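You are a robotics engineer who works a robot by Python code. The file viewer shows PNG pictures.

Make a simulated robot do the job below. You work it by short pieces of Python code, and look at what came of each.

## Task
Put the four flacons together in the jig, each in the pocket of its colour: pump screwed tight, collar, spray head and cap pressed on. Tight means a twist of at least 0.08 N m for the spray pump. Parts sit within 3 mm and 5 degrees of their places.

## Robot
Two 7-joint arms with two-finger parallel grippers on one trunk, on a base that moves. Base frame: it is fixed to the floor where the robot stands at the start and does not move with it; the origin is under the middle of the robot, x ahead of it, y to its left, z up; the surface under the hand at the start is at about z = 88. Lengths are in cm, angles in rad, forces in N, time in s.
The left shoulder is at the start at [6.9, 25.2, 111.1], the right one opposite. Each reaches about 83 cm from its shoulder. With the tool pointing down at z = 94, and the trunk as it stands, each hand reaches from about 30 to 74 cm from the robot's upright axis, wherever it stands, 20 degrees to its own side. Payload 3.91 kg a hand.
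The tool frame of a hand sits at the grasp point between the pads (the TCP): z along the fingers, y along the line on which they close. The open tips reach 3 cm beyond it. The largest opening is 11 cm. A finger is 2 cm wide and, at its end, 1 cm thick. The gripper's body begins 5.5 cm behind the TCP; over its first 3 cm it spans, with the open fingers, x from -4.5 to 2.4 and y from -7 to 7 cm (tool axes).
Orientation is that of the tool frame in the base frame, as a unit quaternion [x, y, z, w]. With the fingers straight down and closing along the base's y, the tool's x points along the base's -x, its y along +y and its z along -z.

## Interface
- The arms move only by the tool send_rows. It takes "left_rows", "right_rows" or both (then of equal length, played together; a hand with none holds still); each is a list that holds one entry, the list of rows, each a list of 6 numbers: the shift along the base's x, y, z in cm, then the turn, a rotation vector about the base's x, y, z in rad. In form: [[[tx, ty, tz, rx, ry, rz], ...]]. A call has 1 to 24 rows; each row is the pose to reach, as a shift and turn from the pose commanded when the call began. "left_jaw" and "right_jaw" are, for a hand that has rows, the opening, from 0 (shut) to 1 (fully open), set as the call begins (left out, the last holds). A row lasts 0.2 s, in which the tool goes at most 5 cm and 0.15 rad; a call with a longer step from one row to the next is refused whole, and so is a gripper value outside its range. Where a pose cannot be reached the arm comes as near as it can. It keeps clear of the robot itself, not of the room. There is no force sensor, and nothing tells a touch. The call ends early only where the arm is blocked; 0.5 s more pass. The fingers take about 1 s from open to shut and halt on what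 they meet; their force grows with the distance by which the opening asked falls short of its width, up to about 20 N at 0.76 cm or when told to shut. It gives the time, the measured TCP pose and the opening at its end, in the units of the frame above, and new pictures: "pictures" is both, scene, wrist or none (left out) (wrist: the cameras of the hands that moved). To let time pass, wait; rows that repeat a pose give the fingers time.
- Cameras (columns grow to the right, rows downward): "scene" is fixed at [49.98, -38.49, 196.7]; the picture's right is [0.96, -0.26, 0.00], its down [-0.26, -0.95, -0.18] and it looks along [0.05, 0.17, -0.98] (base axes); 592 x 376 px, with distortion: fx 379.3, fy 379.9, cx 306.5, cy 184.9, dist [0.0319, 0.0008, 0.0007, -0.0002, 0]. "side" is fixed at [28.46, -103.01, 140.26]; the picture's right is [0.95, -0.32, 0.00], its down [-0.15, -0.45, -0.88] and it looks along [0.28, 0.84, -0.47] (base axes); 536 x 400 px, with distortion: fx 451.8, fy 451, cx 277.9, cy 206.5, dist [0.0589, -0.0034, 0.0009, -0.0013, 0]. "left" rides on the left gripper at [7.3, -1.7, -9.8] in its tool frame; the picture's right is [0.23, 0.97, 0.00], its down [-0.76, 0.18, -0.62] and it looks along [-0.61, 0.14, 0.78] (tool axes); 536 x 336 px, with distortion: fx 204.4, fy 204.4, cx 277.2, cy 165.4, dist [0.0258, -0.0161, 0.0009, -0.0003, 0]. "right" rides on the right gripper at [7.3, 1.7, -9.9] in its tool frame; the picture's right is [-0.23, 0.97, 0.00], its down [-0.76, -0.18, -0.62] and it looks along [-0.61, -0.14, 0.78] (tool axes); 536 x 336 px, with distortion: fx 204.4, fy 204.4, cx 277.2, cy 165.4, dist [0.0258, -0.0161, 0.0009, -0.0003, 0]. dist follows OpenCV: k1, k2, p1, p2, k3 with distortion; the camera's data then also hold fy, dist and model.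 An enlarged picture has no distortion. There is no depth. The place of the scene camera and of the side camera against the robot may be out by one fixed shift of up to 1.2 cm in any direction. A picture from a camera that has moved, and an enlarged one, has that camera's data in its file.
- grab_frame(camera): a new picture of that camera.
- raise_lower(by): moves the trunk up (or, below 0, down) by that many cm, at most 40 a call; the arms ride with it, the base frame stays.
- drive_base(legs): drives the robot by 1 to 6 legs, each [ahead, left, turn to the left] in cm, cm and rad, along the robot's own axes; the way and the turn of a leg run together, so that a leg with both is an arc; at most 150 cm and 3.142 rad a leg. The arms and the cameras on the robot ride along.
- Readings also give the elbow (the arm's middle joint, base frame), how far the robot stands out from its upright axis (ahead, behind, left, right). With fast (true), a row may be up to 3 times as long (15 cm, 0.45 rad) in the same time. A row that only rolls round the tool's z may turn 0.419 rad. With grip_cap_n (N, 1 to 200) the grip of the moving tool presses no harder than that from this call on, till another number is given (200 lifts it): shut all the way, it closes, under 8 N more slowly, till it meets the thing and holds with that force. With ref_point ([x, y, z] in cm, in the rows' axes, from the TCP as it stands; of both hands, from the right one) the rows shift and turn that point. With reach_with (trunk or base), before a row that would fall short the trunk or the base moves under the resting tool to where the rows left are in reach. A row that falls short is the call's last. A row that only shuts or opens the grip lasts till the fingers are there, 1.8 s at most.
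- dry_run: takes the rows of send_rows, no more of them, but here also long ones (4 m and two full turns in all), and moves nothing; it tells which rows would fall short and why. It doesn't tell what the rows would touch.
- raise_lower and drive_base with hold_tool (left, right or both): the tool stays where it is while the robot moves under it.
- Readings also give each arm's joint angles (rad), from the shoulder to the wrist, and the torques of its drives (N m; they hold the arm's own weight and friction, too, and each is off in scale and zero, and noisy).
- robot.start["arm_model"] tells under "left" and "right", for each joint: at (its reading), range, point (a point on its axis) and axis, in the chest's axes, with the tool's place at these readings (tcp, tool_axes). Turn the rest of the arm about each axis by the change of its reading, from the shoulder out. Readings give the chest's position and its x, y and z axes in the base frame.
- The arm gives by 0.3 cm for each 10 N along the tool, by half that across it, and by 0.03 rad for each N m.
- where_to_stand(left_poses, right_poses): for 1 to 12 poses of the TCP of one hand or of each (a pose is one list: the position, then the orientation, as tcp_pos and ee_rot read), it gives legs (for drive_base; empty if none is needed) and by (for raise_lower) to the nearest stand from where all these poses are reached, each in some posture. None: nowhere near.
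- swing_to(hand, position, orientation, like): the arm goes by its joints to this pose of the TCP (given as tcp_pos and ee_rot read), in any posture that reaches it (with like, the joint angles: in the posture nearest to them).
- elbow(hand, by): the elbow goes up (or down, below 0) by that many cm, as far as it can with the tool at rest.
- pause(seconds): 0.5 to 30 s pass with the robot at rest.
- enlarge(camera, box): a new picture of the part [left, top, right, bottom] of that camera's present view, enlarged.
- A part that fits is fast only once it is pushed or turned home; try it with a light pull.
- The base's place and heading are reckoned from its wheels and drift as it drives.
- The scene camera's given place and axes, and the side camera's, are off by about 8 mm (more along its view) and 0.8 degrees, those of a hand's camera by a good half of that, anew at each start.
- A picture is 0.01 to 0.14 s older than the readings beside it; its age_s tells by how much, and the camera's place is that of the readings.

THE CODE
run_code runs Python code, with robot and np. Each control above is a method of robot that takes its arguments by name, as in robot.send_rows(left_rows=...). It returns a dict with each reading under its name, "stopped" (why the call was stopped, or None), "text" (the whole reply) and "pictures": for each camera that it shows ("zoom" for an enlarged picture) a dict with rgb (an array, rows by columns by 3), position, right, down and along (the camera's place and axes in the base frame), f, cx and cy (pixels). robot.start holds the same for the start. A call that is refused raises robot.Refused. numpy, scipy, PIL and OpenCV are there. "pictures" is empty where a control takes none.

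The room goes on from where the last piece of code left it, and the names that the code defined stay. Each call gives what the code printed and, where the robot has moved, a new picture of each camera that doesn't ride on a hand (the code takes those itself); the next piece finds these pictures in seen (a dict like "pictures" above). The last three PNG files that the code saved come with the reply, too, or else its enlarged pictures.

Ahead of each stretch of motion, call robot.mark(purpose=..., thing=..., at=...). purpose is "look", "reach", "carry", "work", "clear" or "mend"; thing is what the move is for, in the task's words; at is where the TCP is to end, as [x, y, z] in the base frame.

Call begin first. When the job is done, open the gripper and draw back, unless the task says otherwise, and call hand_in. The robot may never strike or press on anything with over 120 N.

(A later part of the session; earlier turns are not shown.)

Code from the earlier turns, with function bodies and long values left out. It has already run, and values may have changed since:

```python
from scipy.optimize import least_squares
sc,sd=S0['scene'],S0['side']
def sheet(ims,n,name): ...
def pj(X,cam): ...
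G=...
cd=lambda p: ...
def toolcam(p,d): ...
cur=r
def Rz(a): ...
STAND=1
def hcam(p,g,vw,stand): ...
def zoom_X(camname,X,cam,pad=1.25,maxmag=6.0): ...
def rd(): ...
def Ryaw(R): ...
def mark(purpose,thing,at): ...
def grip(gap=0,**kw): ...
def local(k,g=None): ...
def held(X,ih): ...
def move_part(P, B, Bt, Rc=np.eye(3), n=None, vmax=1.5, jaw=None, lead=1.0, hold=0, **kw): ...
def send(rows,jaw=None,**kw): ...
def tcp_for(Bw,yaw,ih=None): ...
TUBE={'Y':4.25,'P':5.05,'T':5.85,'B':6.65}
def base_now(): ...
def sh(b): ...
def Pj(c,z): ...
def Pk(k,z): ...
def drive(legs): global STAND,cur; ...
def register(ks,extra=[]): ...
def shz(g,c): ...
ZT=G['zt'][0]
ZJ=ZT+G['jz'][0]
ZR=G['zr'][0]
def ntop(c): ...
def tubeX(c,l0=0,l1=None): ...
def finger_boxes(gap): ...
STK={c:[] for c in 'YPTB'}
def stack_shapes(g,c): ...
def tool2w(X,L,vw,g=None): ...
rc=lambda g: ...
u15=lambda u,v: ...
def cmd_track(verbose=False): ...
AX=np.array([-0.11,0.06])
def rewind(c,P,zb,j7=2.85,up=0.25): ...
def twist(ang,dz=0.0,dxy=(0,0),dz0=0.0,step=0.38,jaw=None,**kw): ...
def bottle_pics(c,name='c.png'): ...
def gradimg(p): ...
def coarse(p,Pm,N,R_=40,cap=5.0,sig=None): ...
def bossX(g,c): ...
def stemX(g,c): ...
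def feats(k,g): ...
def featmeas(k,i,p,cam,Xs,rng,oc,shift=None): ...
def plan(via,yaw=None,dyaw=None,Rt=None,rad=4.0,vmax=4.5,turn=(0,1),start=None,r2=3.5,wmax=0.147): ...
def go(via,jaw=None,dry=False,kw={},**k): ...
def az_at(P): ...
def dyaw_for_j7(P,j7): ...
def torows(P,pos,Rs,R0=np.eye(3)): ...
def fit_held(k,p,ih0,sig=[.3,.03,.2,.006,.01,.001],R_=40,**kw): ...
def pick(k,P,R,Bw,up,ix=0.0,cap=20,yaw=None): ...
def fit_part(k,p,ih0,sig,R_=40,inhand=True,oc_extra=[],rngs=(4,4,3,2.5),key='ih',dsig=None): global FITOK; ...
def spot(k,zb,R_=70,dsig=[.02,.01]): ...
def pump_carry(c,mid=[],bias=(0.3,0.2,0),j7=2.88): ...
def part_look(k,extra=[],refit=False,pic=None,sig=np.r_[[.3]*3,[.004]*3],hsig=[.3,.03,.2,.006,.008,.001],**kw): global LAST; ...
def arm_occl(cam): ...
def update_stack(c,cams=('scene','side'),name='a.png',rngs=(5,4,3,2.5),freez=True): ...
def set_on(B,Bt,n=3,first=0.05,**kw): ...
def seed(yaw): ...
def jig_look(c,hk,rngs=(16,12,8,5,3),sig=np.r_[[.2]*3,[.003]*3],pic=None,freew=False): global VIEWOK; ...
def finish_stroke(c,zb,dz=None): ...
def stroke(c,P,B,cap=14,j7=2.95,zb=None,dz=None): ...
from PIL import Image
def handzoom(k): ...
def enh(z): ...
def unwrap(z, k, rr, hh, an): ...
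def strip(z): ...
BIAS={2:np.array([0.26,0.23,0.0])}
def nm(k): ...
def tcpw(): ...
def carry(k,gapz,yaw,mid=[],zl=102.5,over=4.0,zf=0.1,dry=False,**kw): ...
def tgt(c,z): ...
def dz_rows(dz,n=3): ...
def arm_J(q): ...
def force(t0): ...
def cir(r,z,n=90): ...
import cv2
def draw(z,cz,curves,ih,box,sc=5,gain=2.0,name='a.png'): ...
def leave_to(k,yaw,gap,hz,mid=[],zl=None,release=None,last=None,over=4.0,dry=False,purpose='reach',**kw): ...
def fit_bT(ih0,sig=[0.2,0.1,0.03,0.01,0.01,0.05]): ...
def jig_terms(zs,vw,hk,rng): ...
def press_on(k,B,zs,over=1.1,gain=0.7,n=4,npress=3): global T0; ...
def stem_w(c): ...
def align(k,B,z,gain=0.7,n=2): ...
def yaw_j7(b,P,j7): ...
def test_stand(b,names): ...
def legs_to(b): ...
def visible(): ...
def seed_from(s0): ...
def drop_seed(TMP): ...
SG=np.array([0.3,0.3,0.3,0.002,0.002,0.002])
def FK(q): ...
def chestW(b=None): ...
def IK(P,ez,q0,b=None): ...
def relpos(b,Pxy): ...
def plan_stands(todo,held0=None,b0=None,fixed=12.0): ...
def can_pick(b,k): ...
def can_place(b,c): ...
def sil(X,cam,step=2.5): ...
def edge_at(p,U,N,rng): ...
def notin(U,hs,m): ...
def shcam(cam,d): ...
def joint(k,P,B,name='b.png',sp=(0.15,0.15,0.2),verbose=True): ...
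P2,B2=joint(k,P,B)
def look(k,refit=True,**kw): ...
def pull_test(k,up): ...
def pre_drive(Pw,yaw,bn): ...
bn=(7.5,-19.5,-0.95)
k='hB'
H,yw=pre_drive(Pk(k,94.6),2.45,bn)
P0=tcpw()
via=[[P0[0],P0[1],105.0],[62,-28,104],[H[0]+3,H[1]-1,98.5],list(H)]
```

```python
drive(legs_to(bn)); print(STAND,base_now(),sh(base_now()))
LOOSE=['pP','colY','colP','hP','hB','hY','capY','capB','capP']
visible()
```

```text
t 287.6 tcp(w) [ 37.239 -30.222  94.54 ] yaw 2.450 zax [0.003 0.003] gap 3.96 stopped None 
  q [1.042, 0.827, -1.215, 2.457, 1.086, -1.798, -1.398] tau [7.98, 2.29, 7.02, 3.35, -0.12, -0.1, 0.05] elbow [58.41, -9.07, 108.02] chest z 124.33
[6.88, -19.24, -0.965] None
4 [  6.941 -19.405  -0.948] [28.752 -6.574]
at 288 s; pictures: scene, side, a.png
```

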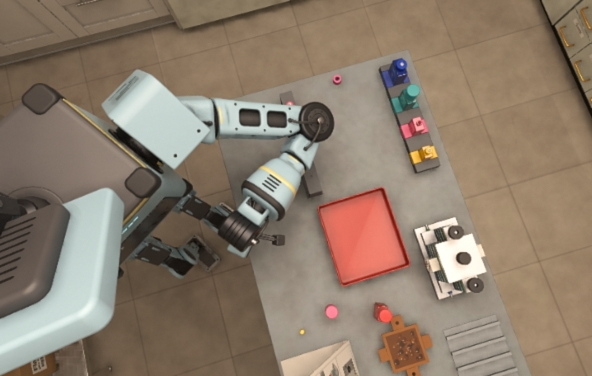

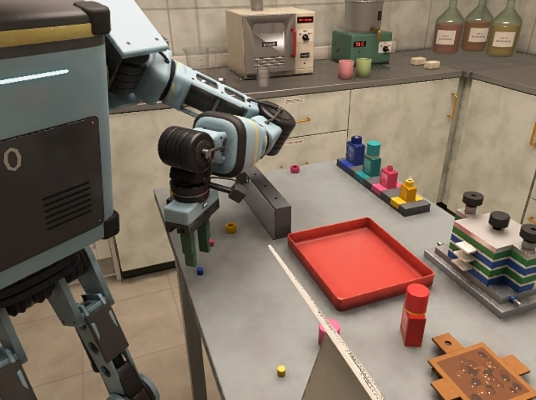

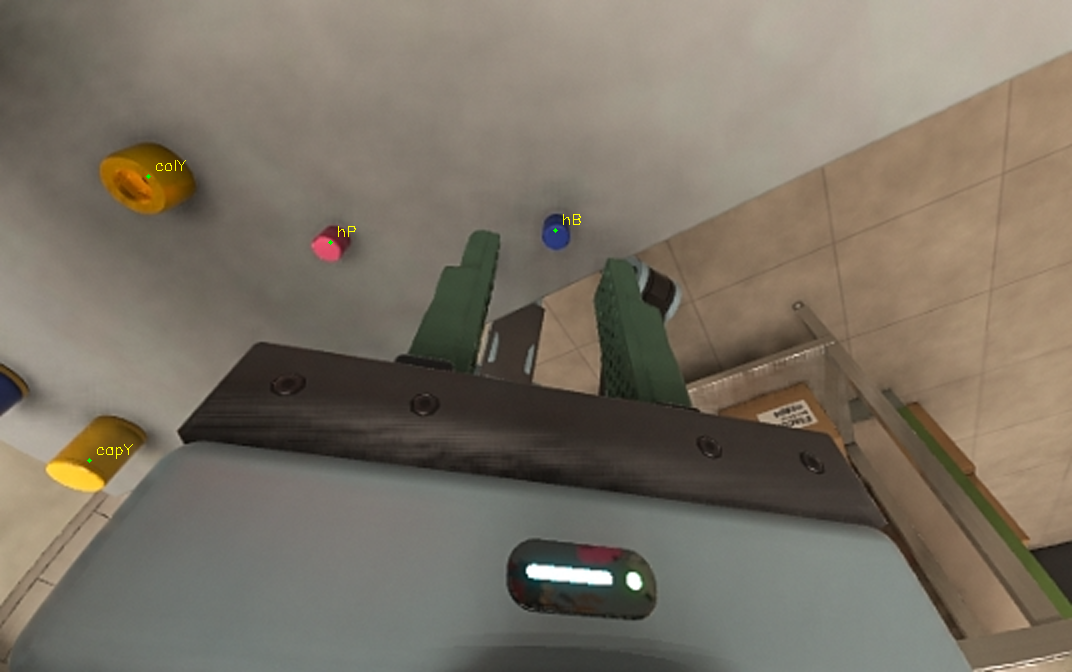

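```python
register(['colY','hP','hB','capY']); print(base_now(),sh(base_now()),relpos(base_now(),G['qB']),relpos(base_now(),G['qP']),relpos(base_now(),G['pP']))
P,R,Bw=spot(k,ZT); z_spot=G['sp'][2]; zt_spot=tcpw()[2]
P0=tcpw()
via=[[P0[0],P0[1],91.0],[P0[0]+2,P0[1]-1,97],[60,-25,104.5],[88.7,5.4,106.5],[88.7,5.4,99.5]]
go(via,yaw=4.2,dry=True)
```

```text
drift [0.119 0.645 0.018] [array([ 2.4, -0.4]), array([ 1.2, -0.8]), array([-3.4,  0. ]), array([ 1.2, -3.1])]
w4 [0.109 0.69  0.017] [ 0.    -0.061  0.077  0.001  0.     0.   ] [('colY', 168, 0.23), ('hP', 111, 0.25), ('hB', 100, 0.19), ('capY', 169, 0.41)]
[  7.068 -19.44   -0.948] [28.881 -6.614] (np.float64(61.36530603100444), np.float64(1.149726292119012)) (np.float64(61.09853927078006), np.float64(0.8713476122166401)) (np.float64(28.060359463322463), np.float64(1.2610745463518063))
part in tool [ 0.026  0.265  6.851  0.003 -0.     0.   ] [0.031 0.008 0.068] dims [0.603 1.205] shift [0. 3.] 4.6 100 0.1 ok
seen at [ 37.14  -30.499  87.694] expected [ 37.185 -30.526  87.684] tool [ 37.277 -30.285  94.546]
20 rows: every row is in reach
at 288 s; pictures: scene, side, b.png
```

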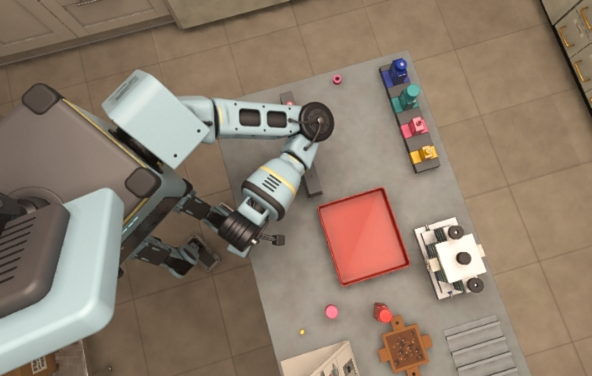

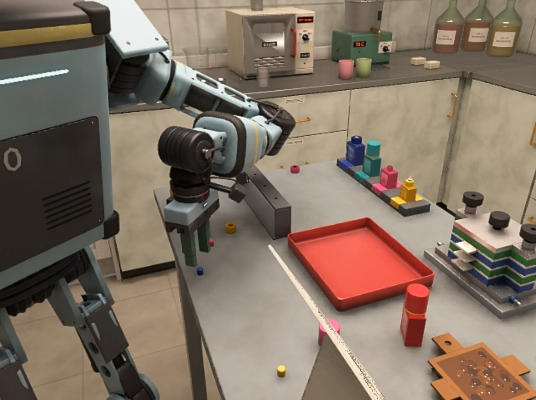

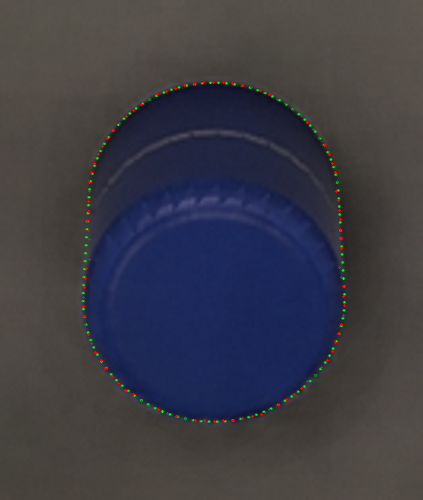

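```python
def pick_head(k,P,R,Bw,z_spot,zt_spot,up=0.3):
    pick(k,P,R,Bw,up,ix=0.0,cap=20); assert cur['left_finger_gap']>0.8
    zi=z_spot-(zt_spot-tcpw()[2]); i=G['ih'].copy(); print('z in hand by spot',round(zi,3),'by fit',round(i[2],3))
    zi=0.75*zi+0.25*i[2]
    i[0]+=(i[2]-zi)*0.55; i[2]=zi; G['ih']=i
HH=[0.3,0.05,0.01,0.002,0.002,0.001]
assert FITOK
pick_head(k,P,R,Bw,z_spot,zt_spot)
BIAS[4]=np.array([0.33,0.25,-0.05])
P0=tcpw(); q=G['qB']; yw=4.2
Pt=tcp_for(np.array([q[0],q[1],shz(G,'B')+2.56+0.65]),yw)-BIAS[4]
via=[[P0[0],P0[1],95.5],[P0[0]+6,P0[1]-0.5,100],[60,-24,105],[Pt[0],Pt[1],Pt[2]+4.0],list(Pt)]
go(via,yaw=yw,dry=True,turn=(0.1,0.88))
mark('carry',nm(k),[Pt[0],Pt[1],Pt[2]-1.25])
go(via,yaw=yw,turn=(0.1,0.88))
TMP=seed_from(3)+seed_from(2)
P,B,Ro=look(k,hsig=HH,sig=SG)
if VIEWOK: drop_seed(TMP)
```

```text
t 289.1 tcp(w) [ 37.097 -30.468  90.97 ] yaw 2.450 zax [0.003 0.003] gap 3.96 stopped None 
  q [0.986, 0.819, -1.272, 2.398, 0.979, -1.735, -1.435] tau [7.92, 2.26, 7.38, 3.57, -0.04, -0.03, 0.09] elbow [57.98, -8.75, 106.92] chest z 124.33
t 289.9 tcp(w) [ 37.087 -30.478  90.97 ] yaw 2.450 zax [0.003 0.003] gap 1.13 stopped None 
  q [0.986, 0.819, -1.272, 2.398, 0.979, -1.735, -1.435] tau [7.35, 2.82, 7.11, 4.0, -0.07, -0.05, 0.05] elbow [57.98, -8.75, 106.92] chest z 124.33
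part in tool [ 0.003  0.042  3.392 -0.    -0.001 -0.   ] [0.02  0.007 0.04 ] dims [0.603 1.205] shift [ 1. -4.] 4.6 43 0.05 ok
z in hand by spot 3.281 by fit 3.392
20 rows: every row is in reach
t 294.3 tcp(w) [ 88.827   5.174 101.95 ] yaw -2.087 zax [0. 0.] gap 1.13 stopped None 
  q [1.025, 1.55, -0.892, 0.86, 1.614, -1.496, -1.833] tau [4.38, 13.27, 7.47, 1.01, -0.02, 0.03, -0.03] elbow [58.47, 9.49, 123.25] chest z 124.39
v121 [ 0.326 -0.363 -0.222 -0.001 -0.008 -0.007] seed [ 0.307 -0.383 -0.322] inliers 229 217 ok [('jlB', 38, 0.04), ('jrB', 58, 0.27), ('jlT', 33, 0.22), ('jrT', 57, 0.57), ('jrP', 43, 0.1), ('qB', 35, 0.44)]
part in tool [ 0.046  0.029  3.311 -0.    -0.002 -0.   ] [0.006 0.006 0.01 ] dims [0.603 1.205] shift [0. 1.] 4.1 30 0.09 ok
tool [ 88.878   5.557 102.115] yaw -2.0853 | part bottom [88.893  5.595 98.804] axis [ 0.011 -0.002] yaw -2.0853 | target - part [0.112 0.072]
bottom above shoulder 3.152
joint: shift [-0.068 -0.084 -0.062] +- [0.004 0.004 0.008] side [ 0.013 -0.005] [('h', 86, 0.7), ('h', 32, 0.66), ('p', 23, 0.16), ('s', 124, 0.21), ('s', 35, 0.21)]
   target - part [0.18  0.156] bottom above shoulder 3.090
view/fit ok (np.True_, np.True_)
at 294 s; pictures: scene, side, c.png, b.png
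```

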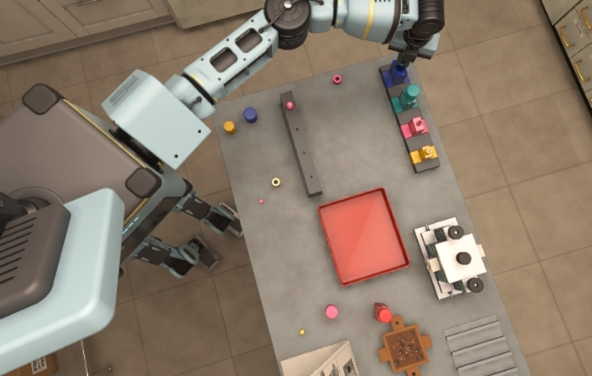

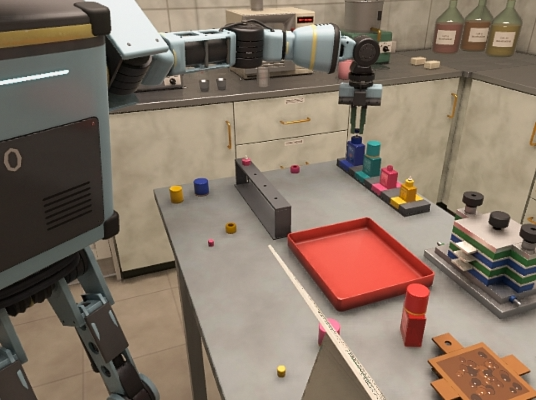

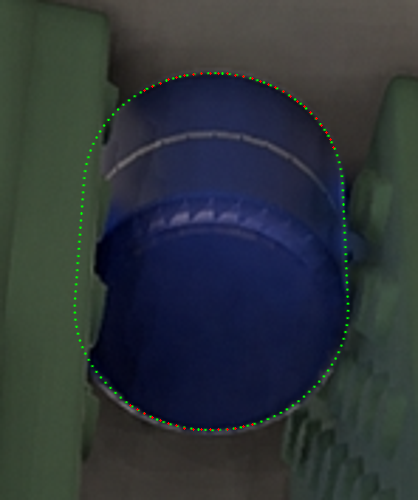

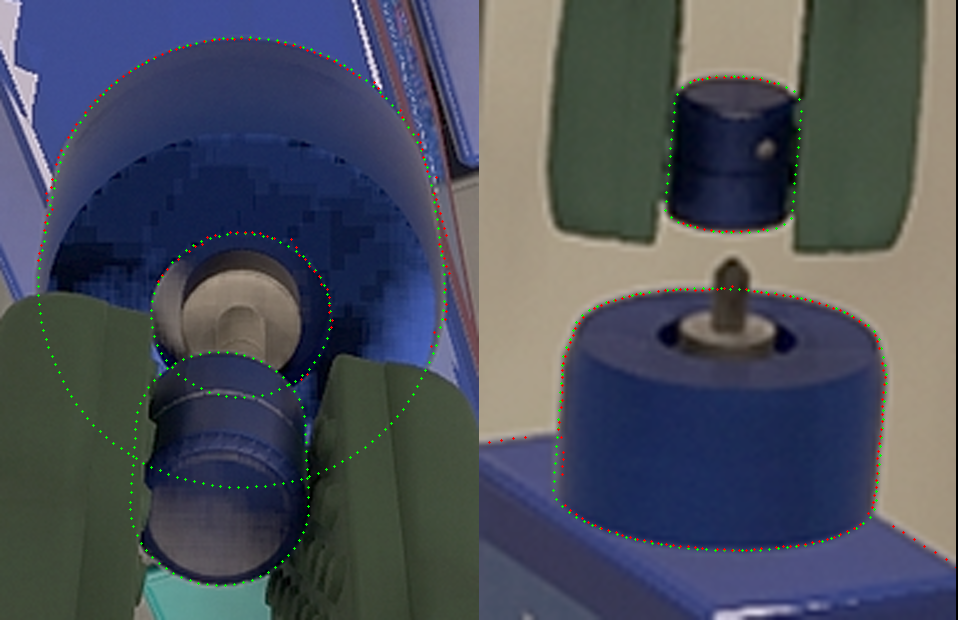

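```python
align(k,B,2.88,gain=0.65)
P,B,Ro=look(k,hsig=HH,sig=SG)
```

```text
t 295.0 tcp(w) [ 88.882   5.435 101.88 ] yaw -2.087 zax [0.002 0.001] gap 1.13 stopped None 
  q [1.028, 1.543, -0.888, 0.843, 1.607, -1.499, -1.845] tau [4.02, 12.67, 7.46, 0.66, 0.01, 0.01, 0.08] elbow [58.47, 9.42, 123.11] chest z 124.39
v122 [ 0.234 -0.229 -0.378 -0.001 -0.008 -0.005] seed [ 0.316 -0.353 -0.216] inliers 225 215 ok [('jlB', 39, 0.09), ('jrB', 58, 0.28), ('jlT', 32, 0.26), ('jrT', 55, 0.54), ('jrP', 41, 0.1), ('qB', 39, 0.14)]
part in tool [ 0.047  0.033  3.314 -0.    -0.002 -0.   ] [0.006 0.005 0.01 ] dims [0.603 1.205] shift [1. 0.] 4.2 34 0.17 ok
tool [ 89.039   5.763 102.006] yaw -2.0853 | part bottom [89.056  5.797 98.691] axis [ 0.012 -0.001] yaw -2.0853 | target - part [-0.05 -0.13]
bottom above shoulder 3.039
joint: shift [ 0.061 -0.056 -0.119] +- [0.005 0.005 0.008] side [0.016 0.003] [('h', 46, 1.01), ('h', 21, 0.69), ('p', 23, 0.37), ('s', 126, 0.16), ('s', 36, 0.15)]
   target - part [-0.112 -0.074] bottom above shoulder 2.921
view/fit ok (np.True_, np.True_)
at 295 s; pictures: scene, side, b.png
```

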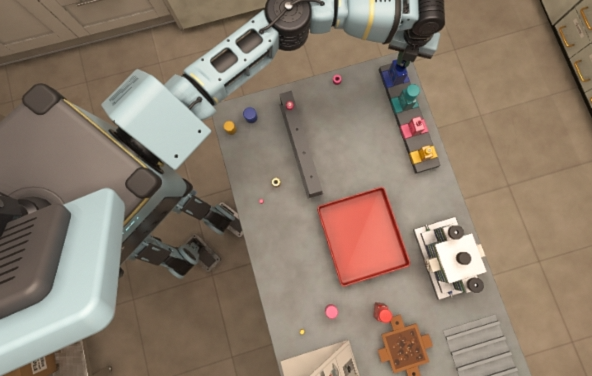

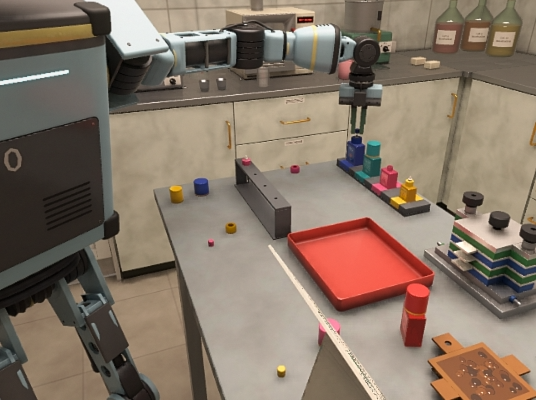

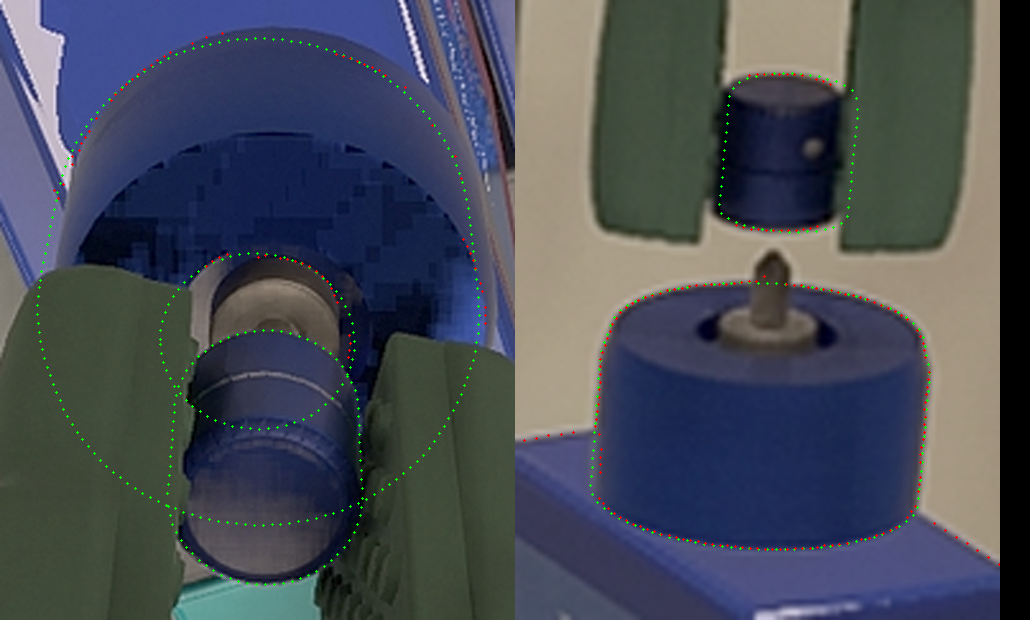

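```python
def coarse_shift(p,U,N,R_=18,cap=5.0):
    edge_at(p,U[:1],N[:1],2); im=p['SM']
    if 'DX' not in p: p['DX']=np.gradient(im,axis=1); p['DY']=np.gradient(im,axis=0)
    g=np.arange(-R_,R_+0.1,1.0); sx,sy=np.meshgrid(g,g); S=np.c_[sx.ravel(),sy.ravel()]
    Q=np.round(U[None]+S[:,None]).astype(int); Q[...,0]=np.clip(Q[...,0],0,im.shape[1]-1); Q[...,1]=np.clip(Q[...,1],0,im.shape[0]-1)
    dx=p['DX'][Q[...,1],Q[...,0]]; dy=p['DY'][Q[...,1],Q[...,0]]
    gn=dx*N[None,:,0:1]+dy*N[None,:,1:2]; gt=-dx*N[None,:,1:2]+dy*N[None,:,0:1]
    m=lambda a: np.sqrt(a.mean(-1)**2+3*((a-a.mean(-1,keepdims=True))**2).mean(-1))
    sc_=np.clip(m(gn)-1.5*m(gt),0,cap).mean(1)*np.exp(-0.5*(S**2).sum(1)/(2.2*R_)**2)
    j=sc_.argmax(); return S[j],sc_[j]
def joint(k,P,B,name='b.png',sp=(0.15,0.15,0.2),verbose=True):
    global JOK
    c=k[-1]; vw,L,zh,zsd=LAST
    ch=hcam(zh,G,vw,STAND); cS=cd(zsd)
    Hx=tool2w(held(local(k),G['ih']),L,vw); FB=[tool2w(x,L,vw) for x in finger_boxes(cur['left_finger_gap'])[:4]]
    SS=stack_shapes(G,c); q=G['q'+c]
    tops=[SS[-1]] if len(SS)<=3 else [SS[3]]
    if k[0]=='h': tops=tops+[cir(0.675,shz(G,c)+STK[c][-1][1]+1.6)+np.r_[q[:2],0]]
    Hfull=np.vstack([Hx,tool2w(held(cir(G['d'+k][0]+0.02,0.0),G['ih']),L,vw)]) if k.startswith('cap') else Hx
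    rS,dS=cS['R'][0],cS['R'][1]; dep=lambda X: ((X.mean(0)-cS['o'])@cS['R'][2])
    x=np.zeros(5)
    och=[pj(X,ch) for X in [Hfull]+FB]; UU=[];NN=[]
    for X in tops:
        X3,U,N=sil(X,ch,3.0); ok=notin(U,och,5); UU.append(U[ok]); NN.append(N[ok])
    UU=np.vstack(UU); NN=np.vstack(NN); cs0=None
    if len(UU)>8:
        cs0,sco=coarse_shift(zh,UU,NN); Z_=(tops[0].mean(0)-ch['o'])@ch['R'][2]
        x[:3]=-(cs0[0]*ch['R'][0]+cs0[1]*ch['R'][1])*Z_/zh['f']
    for rh,rs_ in ((3,6),(3,4),(3,3),(2.5,2.5)):
        d=x[:3]; e=x[3]*rS+x[4]*dS; TT=[]
        c1=shcam(ch,d); och=[pj(X+d,c1) for X in [Hfull]+FB]
        for X in tops:
            X3,U,N=sil(X,c1,3.0); M,ok=edge_at(zh,U,N,rh); ok&=notin(U,och,4)&notin(M,och,2); TT.append(('h',X3[ok],M[ok],N[ok],0.6))
        ocf=[pj(X+d+e,cS) for X in FB if dep(X)<dep(Hx)+0.8]
        X3,U,N=sil(Hx+d+e,cS,1.5); M,ok=edge_at(zsd,U,N,rs_); ok&=notin(U,ocf,2.5); TT.append(('p',X3[ok]-d-e,M[ok],N[ok],0.5))
        ocs=ocf+[pj(Hfull+d+e,cS)]
        X3,U,N=sil(tops[0]+e,cS,1.5); M,ok=edge_at(zsd,U,N,min(rs_,4)); ok&=notin(U,ocs,2.5); TT.append(('s',X3[ok]-e,M[ok],N[ok],0.5))
        X3,U,N=sil(SS[0]+e,cS,2.5); M,ok=edge_at(zsd,U,N,min(rs_,4)); ok&=notin(U,ocs+[pj(tops[0]+e,cS)],2.5)&(X3[:,2]>shz(G,c)-1.5); TT.append(('s',X3[ok]-e,M[ok],N[ok],0.8))
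        def rr(x,T_):
            t,X3,M,N,sg=T_; d=x[:3]; e=x[3]*rS+x[4]*dS
            if not len(X3): return np.zeros(0)
            U=pj(X3,shcam(ch,d)) if t=='h' else pj(X3+e+(d if t=='p' else 0),cS)
            return ((U-M)*N).sum(1)/sg
        def f(x):
            out=[]
            for T_ in TT:
                r=rr(x,T_); s=2.0 if rs_>4 else 1.0; out.append(np.sign(r)*s*np.sqrt(np.log1p((r/s)**2))*min(1,np.sqrt(25/max(len(r),1))))
            return np.r_[np.concatenate(out),x[:3]/np.array(sp),x[3:]/0.07]
        s=least_squares(f,x,x_scale=0.05); x=s.x
    sdv_=np.sqrt(np.diag(np.linalg.inv(s.jac.T@s.jac))); d=x[:3]; e=x[3]*rS+x[4]*dS
    B2=B+d; P2=P+d
    st_=[(T_[0],len(T_[1]),round(float(np.median(np.abs(rr(x,T_))))*T_[4],2) if len(T_[1]) else None) for T_ in TT]
    JOK=st_[0][1]>=15 and st_[0][2]<0.6
    print('joint: coarse',cs0,'shift',np.round(d,3),'+-',np.round(sdv_[:3],3),'side',np.round(x[3:],3),st_,'ok' if JOK else 'DOUBT')
    print('   target - part',np.round(q[:2]-B2[:2],3),'bottom above shoulder %.3f'%(B2[2]-shz(G,c)))
    ims=[]
    for p_,cam_,Xs,tag in ((zh,shcam(ch,d),[Hx+d]+tops,'h'),(zsd,cS,[Hx+d+e,tops[0]+e],'ps')):
        uv=np.vstack([pj(X,cam_) for X in Xs]); lo=np.maximum(np.floor(uv.min(0))-14,0).astype(int); hi=np.minimum(np.ceil(uv.max(0))+14,p_['rgb'].shape[1::-1]).astype(int)
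        sc_=620/max(hi-lo); a=np.clip(255*(p_['rgb'][lo[1]:hi[1],lo[0]:hi[0]]/255.)**0.75,0,255).astype(np.uint8); a=cv2.resize(a,None,fx=sc_,fy=sc_,interpolation=cv2.INTER_CUBIC)
        for X in Xs:
            for u,v in sil(X,cam_,9/sc_)[1]: cv2.circle(a,(int(round((u-lo[0]+.5)*sc_-.5)),int(round((v-lo[1]+.5)*sc_-.5))),1,(0,255,0),-1)
        for T_ in TT:
            if T_[0] in tag:
                for u,v in T_[2]: cv2.circle(a,(int(round((u-lo[0]+.5)*sc_-.5)),int(round((v-lo[1]+.5)*sc_-.5))),1,(255,0,0),-1)
        ims.append(Image.fromarray(a))
    sheet(ims,2,name)
    return P2,B2
P,B,Ro=look(k,hsig=HH,sig=SG)
```

```text
v123 [ 0.239 -0.22  -0.382 -0.    -0.008 -0.005] seed [ 0.276 -0.292 -0.295] inliers 224 215 ok [('jlB', 39, 0.05), ('jrB', 58, 0.25), ('jlT', 32, 0.22), ('jrT', 55, 0.57), ('jrP', 41, 0.11), ('qB', 35, 0.29)]
part in tool [ 0.044  0.034  3.318 -0.    -0.003 -0.   ] [0.006 0.005 0.01 ] dims [0.603 1.205] shift [0. 0.] 4.2 34 0.17 ok
tool [ 89.04    5.761 102.012] yaw -2.0856 | part bottom [89.056  5.795 98.694] axis [ 0.012 -0.001] yaw -2.0856 | target - part [-0.051 -0.128]
bottom above shoulder 3.042
joint: coarse [ 1. -4.] shift [-0.067 -0.092 -0.093] +- [0.003 0.004 0.007] side [ 0.013 -0.005] [('h', 72, 0.4), ('h', 23, 0.26), ('p', 23, 0.08), ('s', 127, 0.21), ('s', 34, 0.2)] ok
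   target - part [ 0.016 -0.035] bottom above shoulder 2.949
view/fit ok (np.True_, np.True_)
at 295 s; pictures: b.png
```

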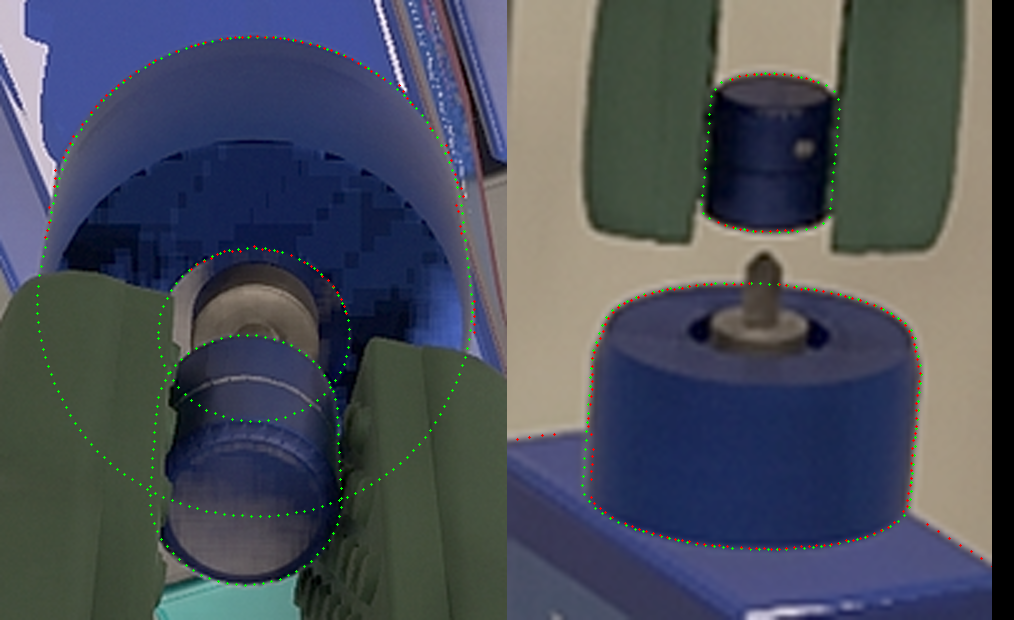

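```python
press_on(k,B,1.96,over=0.8,gain=0.5,n=3,npress=3)
P,B,Ro=look(k,hsig=[0.3,0.05,0.1,0.002,0.002,0.001],sig=SG)
```

```text
t 296.5 tcp(w) [ 88.783   5.423 100.86 ] yaw -2.085 zax [ 0.008 -0.002] gap 1.13 stopped None 
  q [1.0, 1.539, -0.904, 0.84, 1.635, -1.459, -1.845] tau [2.22, 8.54, 2.87, 1.02, -0.4, -0.57, 0.06] elbow [58.86, 9.11, 122.89] chest z 124.43
force est [-0.2  1.2 11.6] by j1,j3 6.1 16.4
v124 [ 0.128 -0.208 -0.288 -0.004 -0.006 -0.005] seed [ 0.264 -0.268 -0.324] inliers 208 202 ok [('jlB', 40, 0.05), ('jrB', 58, 0.19), ('jlT', 30, 0.05), ('jrT', 54, 0.26), ('jrP', 26, 0.09), ('qB', 20, 0.3)]
part in tool [ 0.011  0.039  3.346  0.    -0.003 -0.   ] [0.018 0.007 0.033] dims [0.603 1.205] shift [1. 2.] 3.7 34 0.15 ok
tool [ 88.952   5.725 100.939] yaw -2.0834 | part bottom [88.988  5.712 97.593] axis [0.003 0.003] yaw -2.0834 | target - part [ 0.017 -0.045]
bottom above shoulder 1.941
joint: coarse [-3. -3.] shift [ 0.023 -0.066 -0.013] +- [0.004 0.004 0.007] side [-0.027  0.014] [('h', 66, 0.34), ('h', 19, 0.53), ('p', 24, 0.11), ('s', 82, 0.13), ('s', 32, 0.37)] ok
   target - part [-0.005  0.021] bottom above shoulder 1.928
view/fit ok (np.True_, np.True_)
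at 297 s; pictures: scene, side, b.png
```

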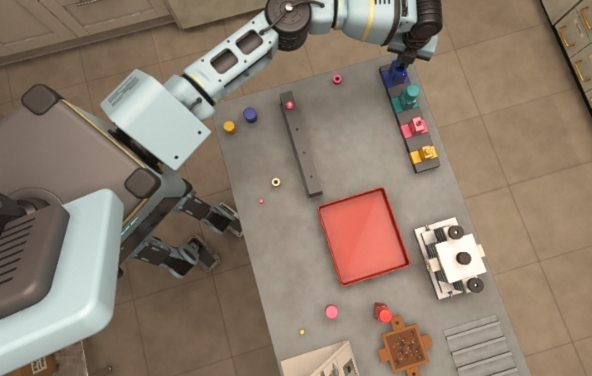

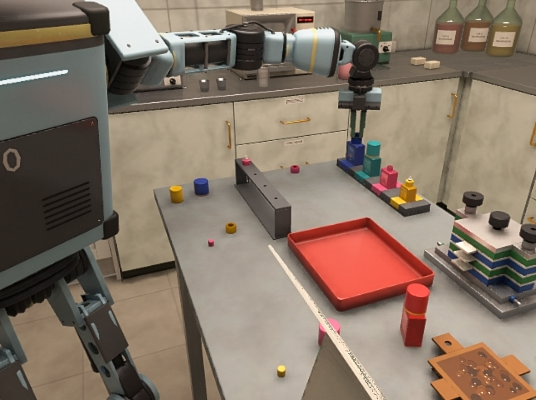

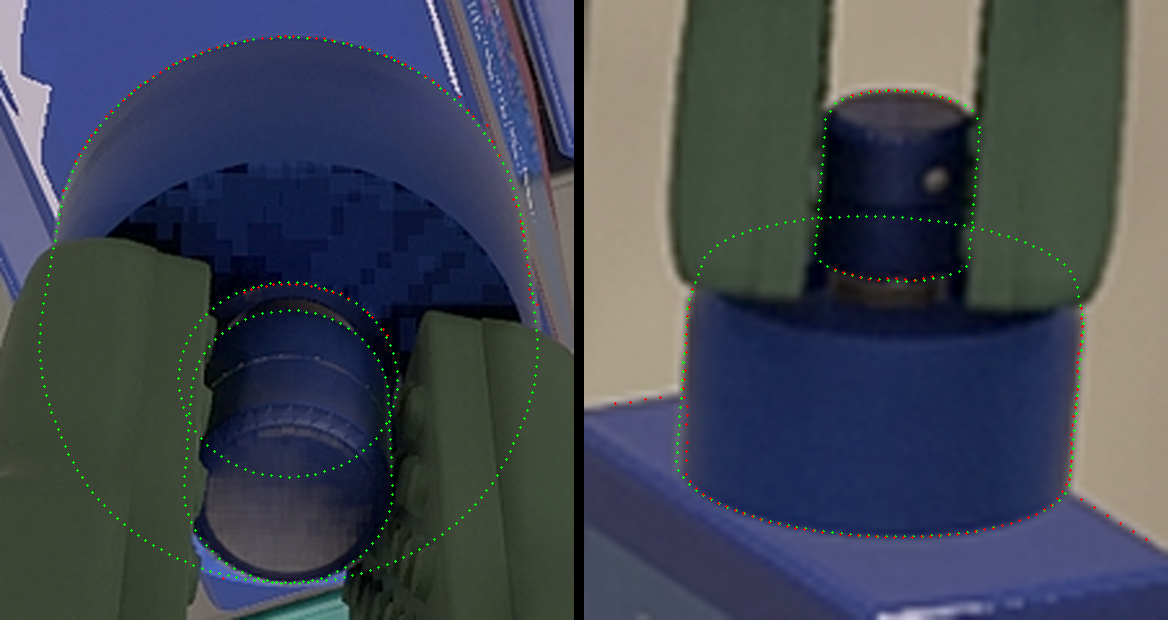

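```python
rise=pull_test(k,1.05)
```

```text
t 297.5 tcp(w) [ 88.973   5.416 101.18 ] yaw -2.087 zax [-0.002  0.003] gap 1.13 stopped None 
  q [1.012, 1.539, -0.894, 0.841, 1.621, -1.482, -1.845] tau [4.82, 13.36, 7.89, 0.97, -0.1, -0.01, 0.03] elbow [58.73, 9.2, 123.03] chest z 124.38
force est [ 0.3  0.2 -2.2] by j1,j3 -2.7 -1.5
tool rose 0.32
at 297 s; pictures: scene, side, c.png
```

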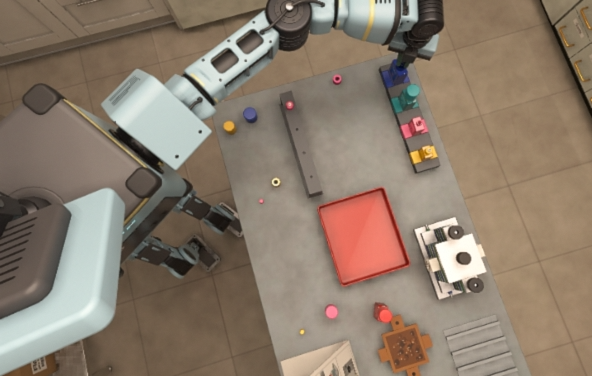

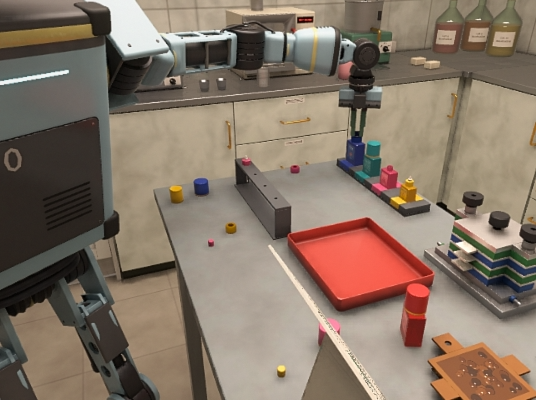

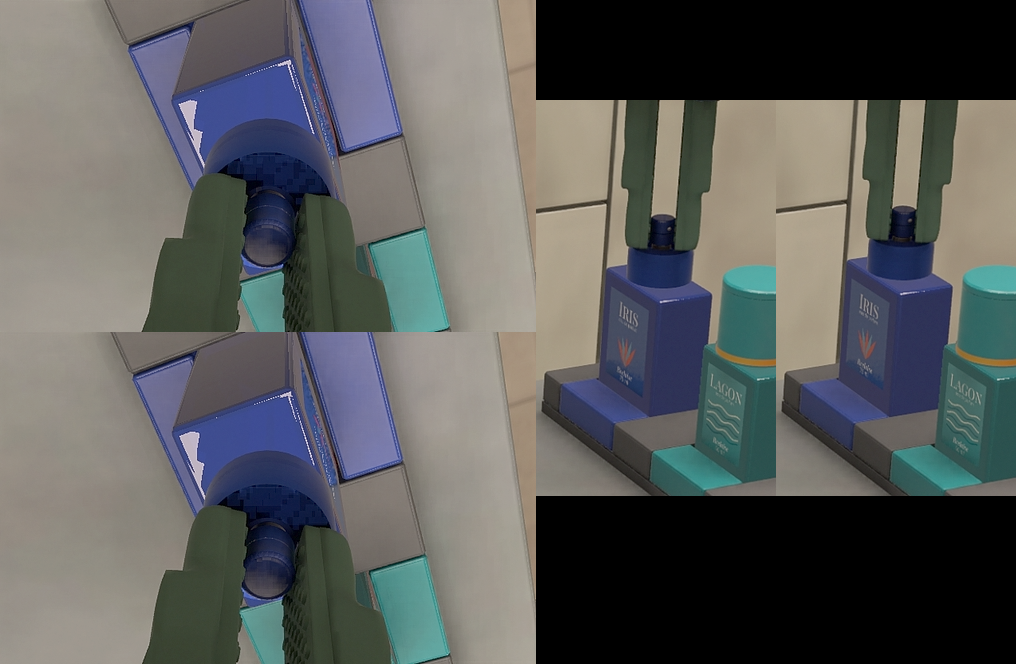

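```python
send(dz_rows(-0.42,2))
STK['B'].append(('hB',1.96))
k='pP'; P0=tcpw(); H=Pk(k,102.6)
dy=dyaw_for_j7(H,2.65); print(dy,cur['left_joint angles'])
via=[[P0[0],P0[1],105.5],[H[0]+3,H[1],105.0],list(H)]
go(via,dyaw=dy,wmax=0.40,turn=(0.15,1.0),vmax=2.8,dry=True)
go(via+[[H[0],H[1],98.5],[H[0],H[1],105.5]],dyaw=dy,wmax=0.40,turn=(0.1,0.7),vmax=4,dry=True)
```

```text
t 298.1 tcp(w) [ 88.994   5.367 100.9  ] yaw -2.087 zax [0.001 0.003] gap 1.13 stopped None 
  q [1.002, 1.539, -0.899, 0.843, 1.632, -1.468, -1.845] tau [4.8, 13.04, 7.19, 0.63, -0.15, -0.23, 0.09] elbow [58.63, 9.16, 122.67] chest z 124.39
3.728152453546635 [1.002, 1.539, -0.899, 0.843, 1.632, -1.468, -1.845]
17 rows: every row is in reach
19 rows: every row is in reach
at 298 s; pictures: scene, side
```

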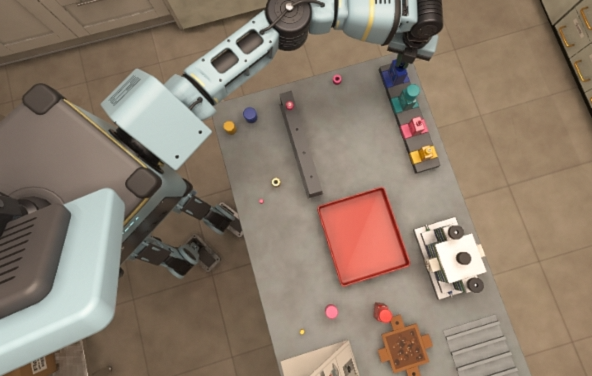

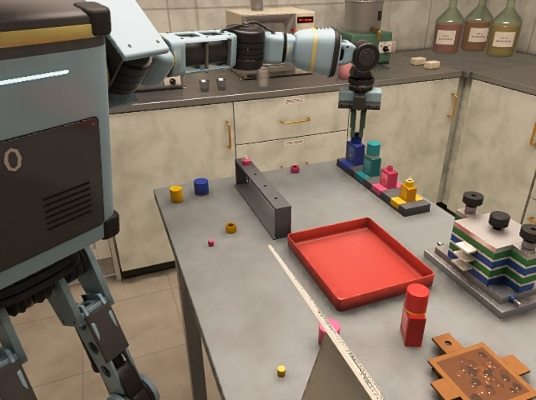

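```python
mark('clear','blue spray head',[P0[0],P0[1],105.5]); grip(3.0); assert cur['left_finger_gap']>2.6
mark('reach','pink spray pump',list(Pk(k,ZR+3.4)))
go(via,dyaw=dy,wmax=0.40,turn=(0.15,1.0),vmax=2.8,jaw=4.2)
P,R,Bw=spot(k,ZR)
update_stack('B',rngs=(3,2.5,2,2)); update_stack('P',name='c.png') if STK['P'] else None
```

```text
t 298.6 tcp(w) [ 88.915   5.255 100.93 ] yaw -2.087 zax [0.001 0.003] gap 2.99 stopped None 
  q [1.0, 1.541, -0.901, 0.848, 1.632, -1.468, -1.84] tau [4.22, 13.13, 8.03, 1.07, -0.09, -0.08, 0.06] elbow [59.08, 9.26, 122.71] chest z 124.38
t 302.5 tcp(w) [ 55.589   2.377 102.46 ] yaw 1.647 zax [ 0.004 -0.001] gap 4.23 stopped None 
  q [0.71, 2.464, -1.332, 2.438, 1.772, -0.644, 2.576] tau [-1.52, 8.65, 5.13, -0.03, -0.11, -0.02, 0.05] elbow [42.11, 15.31, 145.63] chest z 124.43
part in tool [ 0.249 -0.037  7.085  0.003 -0.003 -0.   ] [0.022 0.005 0.049] dims [1.072 1.3  ] shift [ 9. -1.] 5.0 207 0.15 ok
seen at [55.451  1.955 95.304] expected [55.58   2.022 95.278] tool [ 55.375   2.219 102.388]
B flacon - pocket [ 0.001 -0.042 -0.01 ] top part hB [0.009 0.036 1.933] [0.012 0.014 0.011]
at 302 s; pictures: scene, side, b.png, a.png
```

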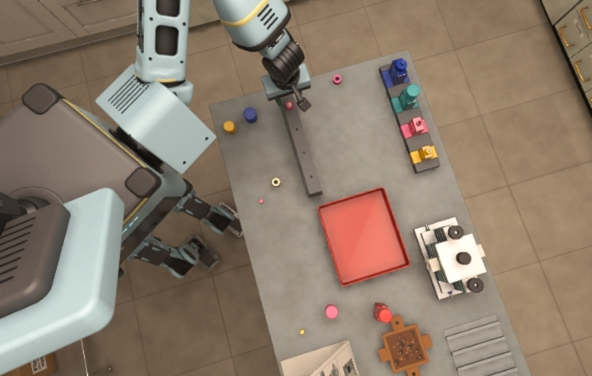

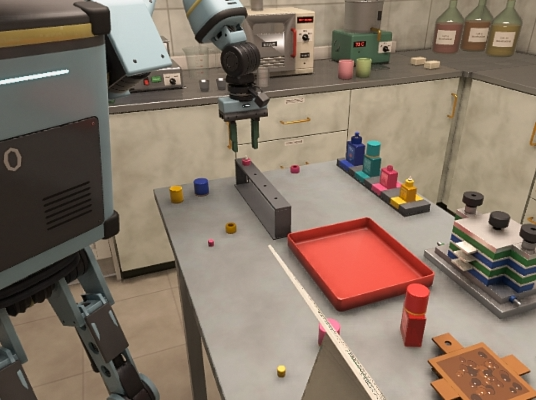

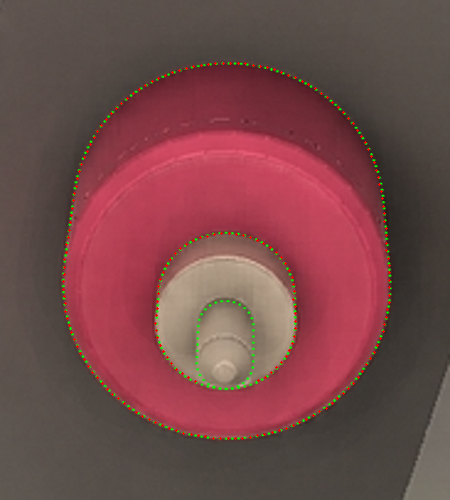

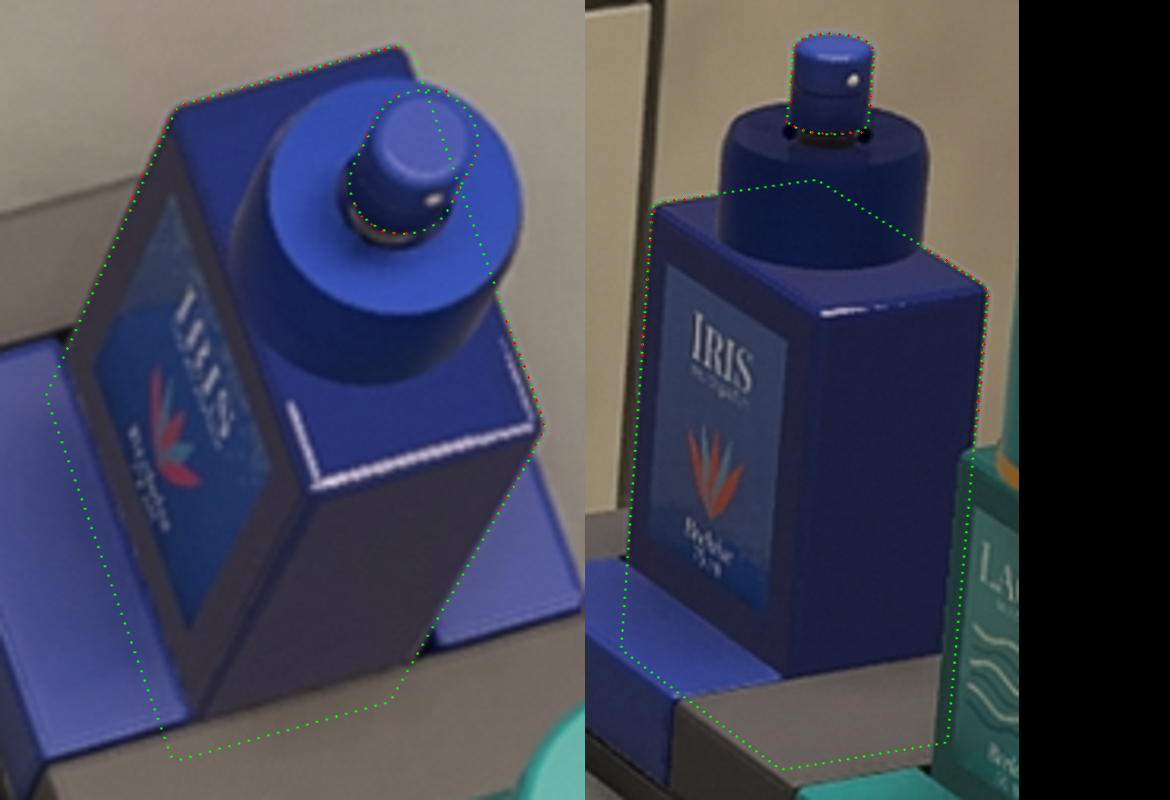

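```python
assert FITOK
pick(k,P,R,Bw,0.42,ix=AX[0],cap=20); assert FITOK and cur['left_finger_gap']>1.7
c='P'; P0=tcpw()
Bt=np.r_[G['qP'][:2],ntop(c)+TUBE[c]+0.8]
dy=dyaw_for_j7(Bt,2.8); yw=Ryaw(rd()[1])+dy
BIAS[4]=np.array([0.25,0.25,-0.05])
Pt=tcp_for(Bt,yw)-BIAS[4]; print(dy,yw,Pt)
via=[[P0[0],P0[1],106.3],[P0[0]+8,P0[1]-3,107.5],[Pt[0],Pt[1],107.5],list(Pt)]
go(via,dyaw=dy,turn=(0.25,0.9),vmax=4.0,rad=1.4,dry=True)
```

```text
t 303.6 tcp(w) [55.487  1.895 98.69 ] yaw 1.646 zax [ 0.004 -0.001] gap 4.23 stopped None 
  q [0.641, 2.353, -1.367, 2.421, 1.587, -0.56, 2.747] tau [-0.33, 9.7, 4.04, 0.43, -0.1, 0.06, 0.11] elbow [45.59, 14.89, 143.7] chest z 124.43
t 304.3 tcp(w) [55.537  1.886 98.69 ] yaw 1.647 zax [0.003 0.   ] gap 2.06 stopped None 
  q [0.641, 2.351, -1.365, 2.421, 1.588, -0.562, 2.745] tau [-0.59, 10.51, 4.14, 0.74, -0.08, -0.02, 0.08] elbow [45.87, 14.49, 143.79] chest z 124.43
part in tool [-0.224  0.025  3.396  0.     0.003 -0.   ] [0.011 0.005 0.019] dims [1.072 1.3  ] shift [-2.  8.] 4.7 168 0.15 ok
0.5402704076820457 2.18721307954993 [ 89.699 -11.726 104.466]
15 rows: every row is in reach
at 304 s; pictures: scene, side, c.png
```

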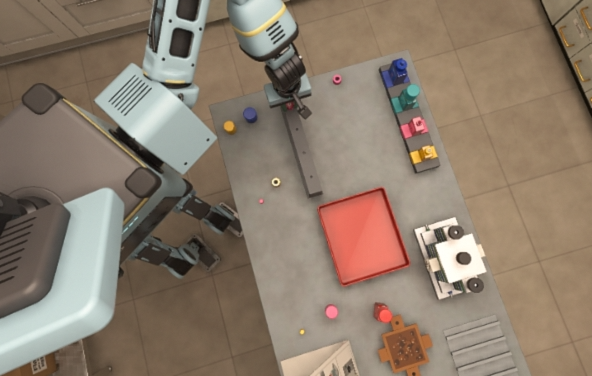

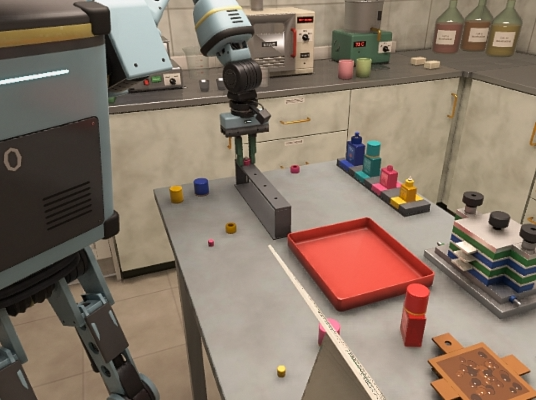

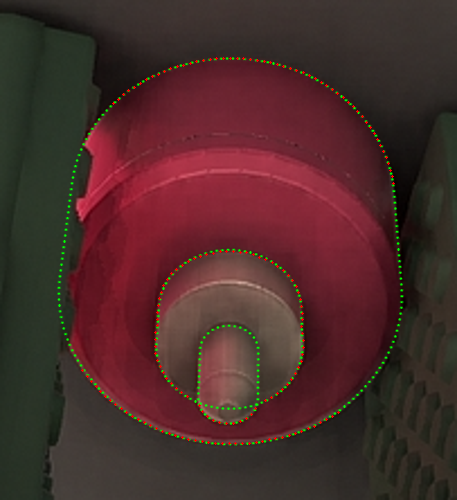

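```python
mark('carry','pink spray pump',list(Pj('P',97.6)))
go(via,dyaw=dy,turn=(0.25,0.9),vmax=2.8,rad=1.2)
P,B,Ro=look(k,extra=[tubeX(c)],hsig=[0.3,0.03,0.03,0.004,0.004,0.001],sig=SG)
```

```text
t 308.8 tcp(w) [ 89.789 -11.662 104.48 ] yaw 2.186 zax [-0.001 -0.002] gap 2.06 stopped None 
  q [-0.738, 2.07, 0.253, 0.845, 2.323, -1.251, 2.588] tau [9.06, 9.08, 6.03, -1.57, -0.05, 0.04, 0.14] elbow [61.4, -2.93, 131.06] chest z 124.35
v127 [-0.331 -0.185 -0.075 -0.007  0.005  0.002] seed [-0.015  0.017  0.021] inliers 276 314 ok [('jrB', 59, 5.32), ('jrT', 63, 0.33), ('jlP', 48, 0.22), ('jrP', 65, 0.13), ('jlY', 56, 0.21), ('jrY', 27, 0.38), ('qY', 75, 0.65), ('qP', 101, 0.57), ('qT', 15, 0.24)]
part in tool [-0.264  0.026  3.447  0.001 -0.001  0.   ] [0.012 0.005 0.02 ] dims [1.072 1.3  ] shift [-1.  1.] 4.4 116 0.29 ok
tool [ 90.049 -11.792 104.485] yaw 2.1856 | part bottom [ 89.842 -11.6   101.039] axis [0.01  0.002] yaw 2.1856 | target - part [-0.043  0.293]
bottom above shoulder 7.001
joint: coarse [1. 0.] shift [-0.043  0.018 -0.155] +- [0.008 0.008 0.029] side [0.005 0.006] [('h', 58, 0.13), ('p', 7, 0.16), ('s', 78, 0.25), ('s', 44, 0.13)] ok
   target - part [-0.     0.275] bottom above shoulder 6.846
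view/fit ok (np.True_, np.True_)
at 309 s; pictures: scene, side, b.png
```

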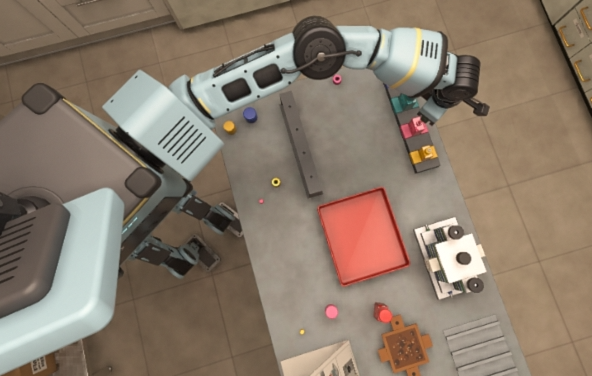

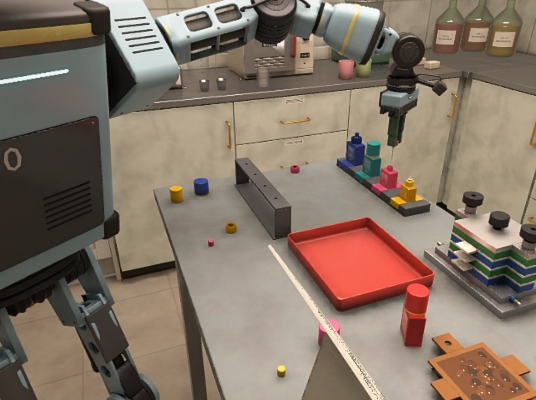

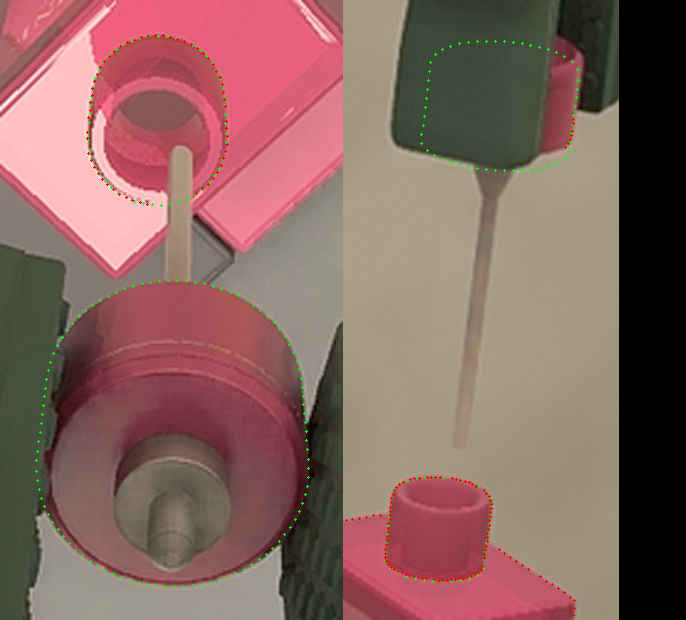

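```python
Bt=np.r_[B[:2]+0.75*(G['qP'][:2]-B[:2]),ntop(c)+0.4]
move_part(P,B,Bt,Rc=Rz(0.28),n=7,lead=0.3)
P,B,Ro=look(k,hsig=[0.3,0.03,0.03,0.004,0.004,0.001],sig=SG)
```

```text
Traceback (most recent call last):
  File "code174", line 2, in <module>
    move_part(P,B,Bt,Rc=Rz(0.28),n=7,lead=0.3)
    ~~~~~~~~~^^^^^^^^^^^^^^^^^^^^^^^^^^^^^^^^^
  File "code32", line 9, in move_part
    return send(torows(P,pos,Rs),jaw,**kw)
  File "code38", line 5, in send
    r=_send0(rows,jaw,**kw);ROWS.append((rows,r));return r
  File "code25", line 37, in send
    r=robot.send_rows(left_rows=[rows],**kw);cur=r;LOG.append(r);show(r)
Refused: row 2 steps farther than a row can; nothing moved
at 309 s; pictures: scene, side
```

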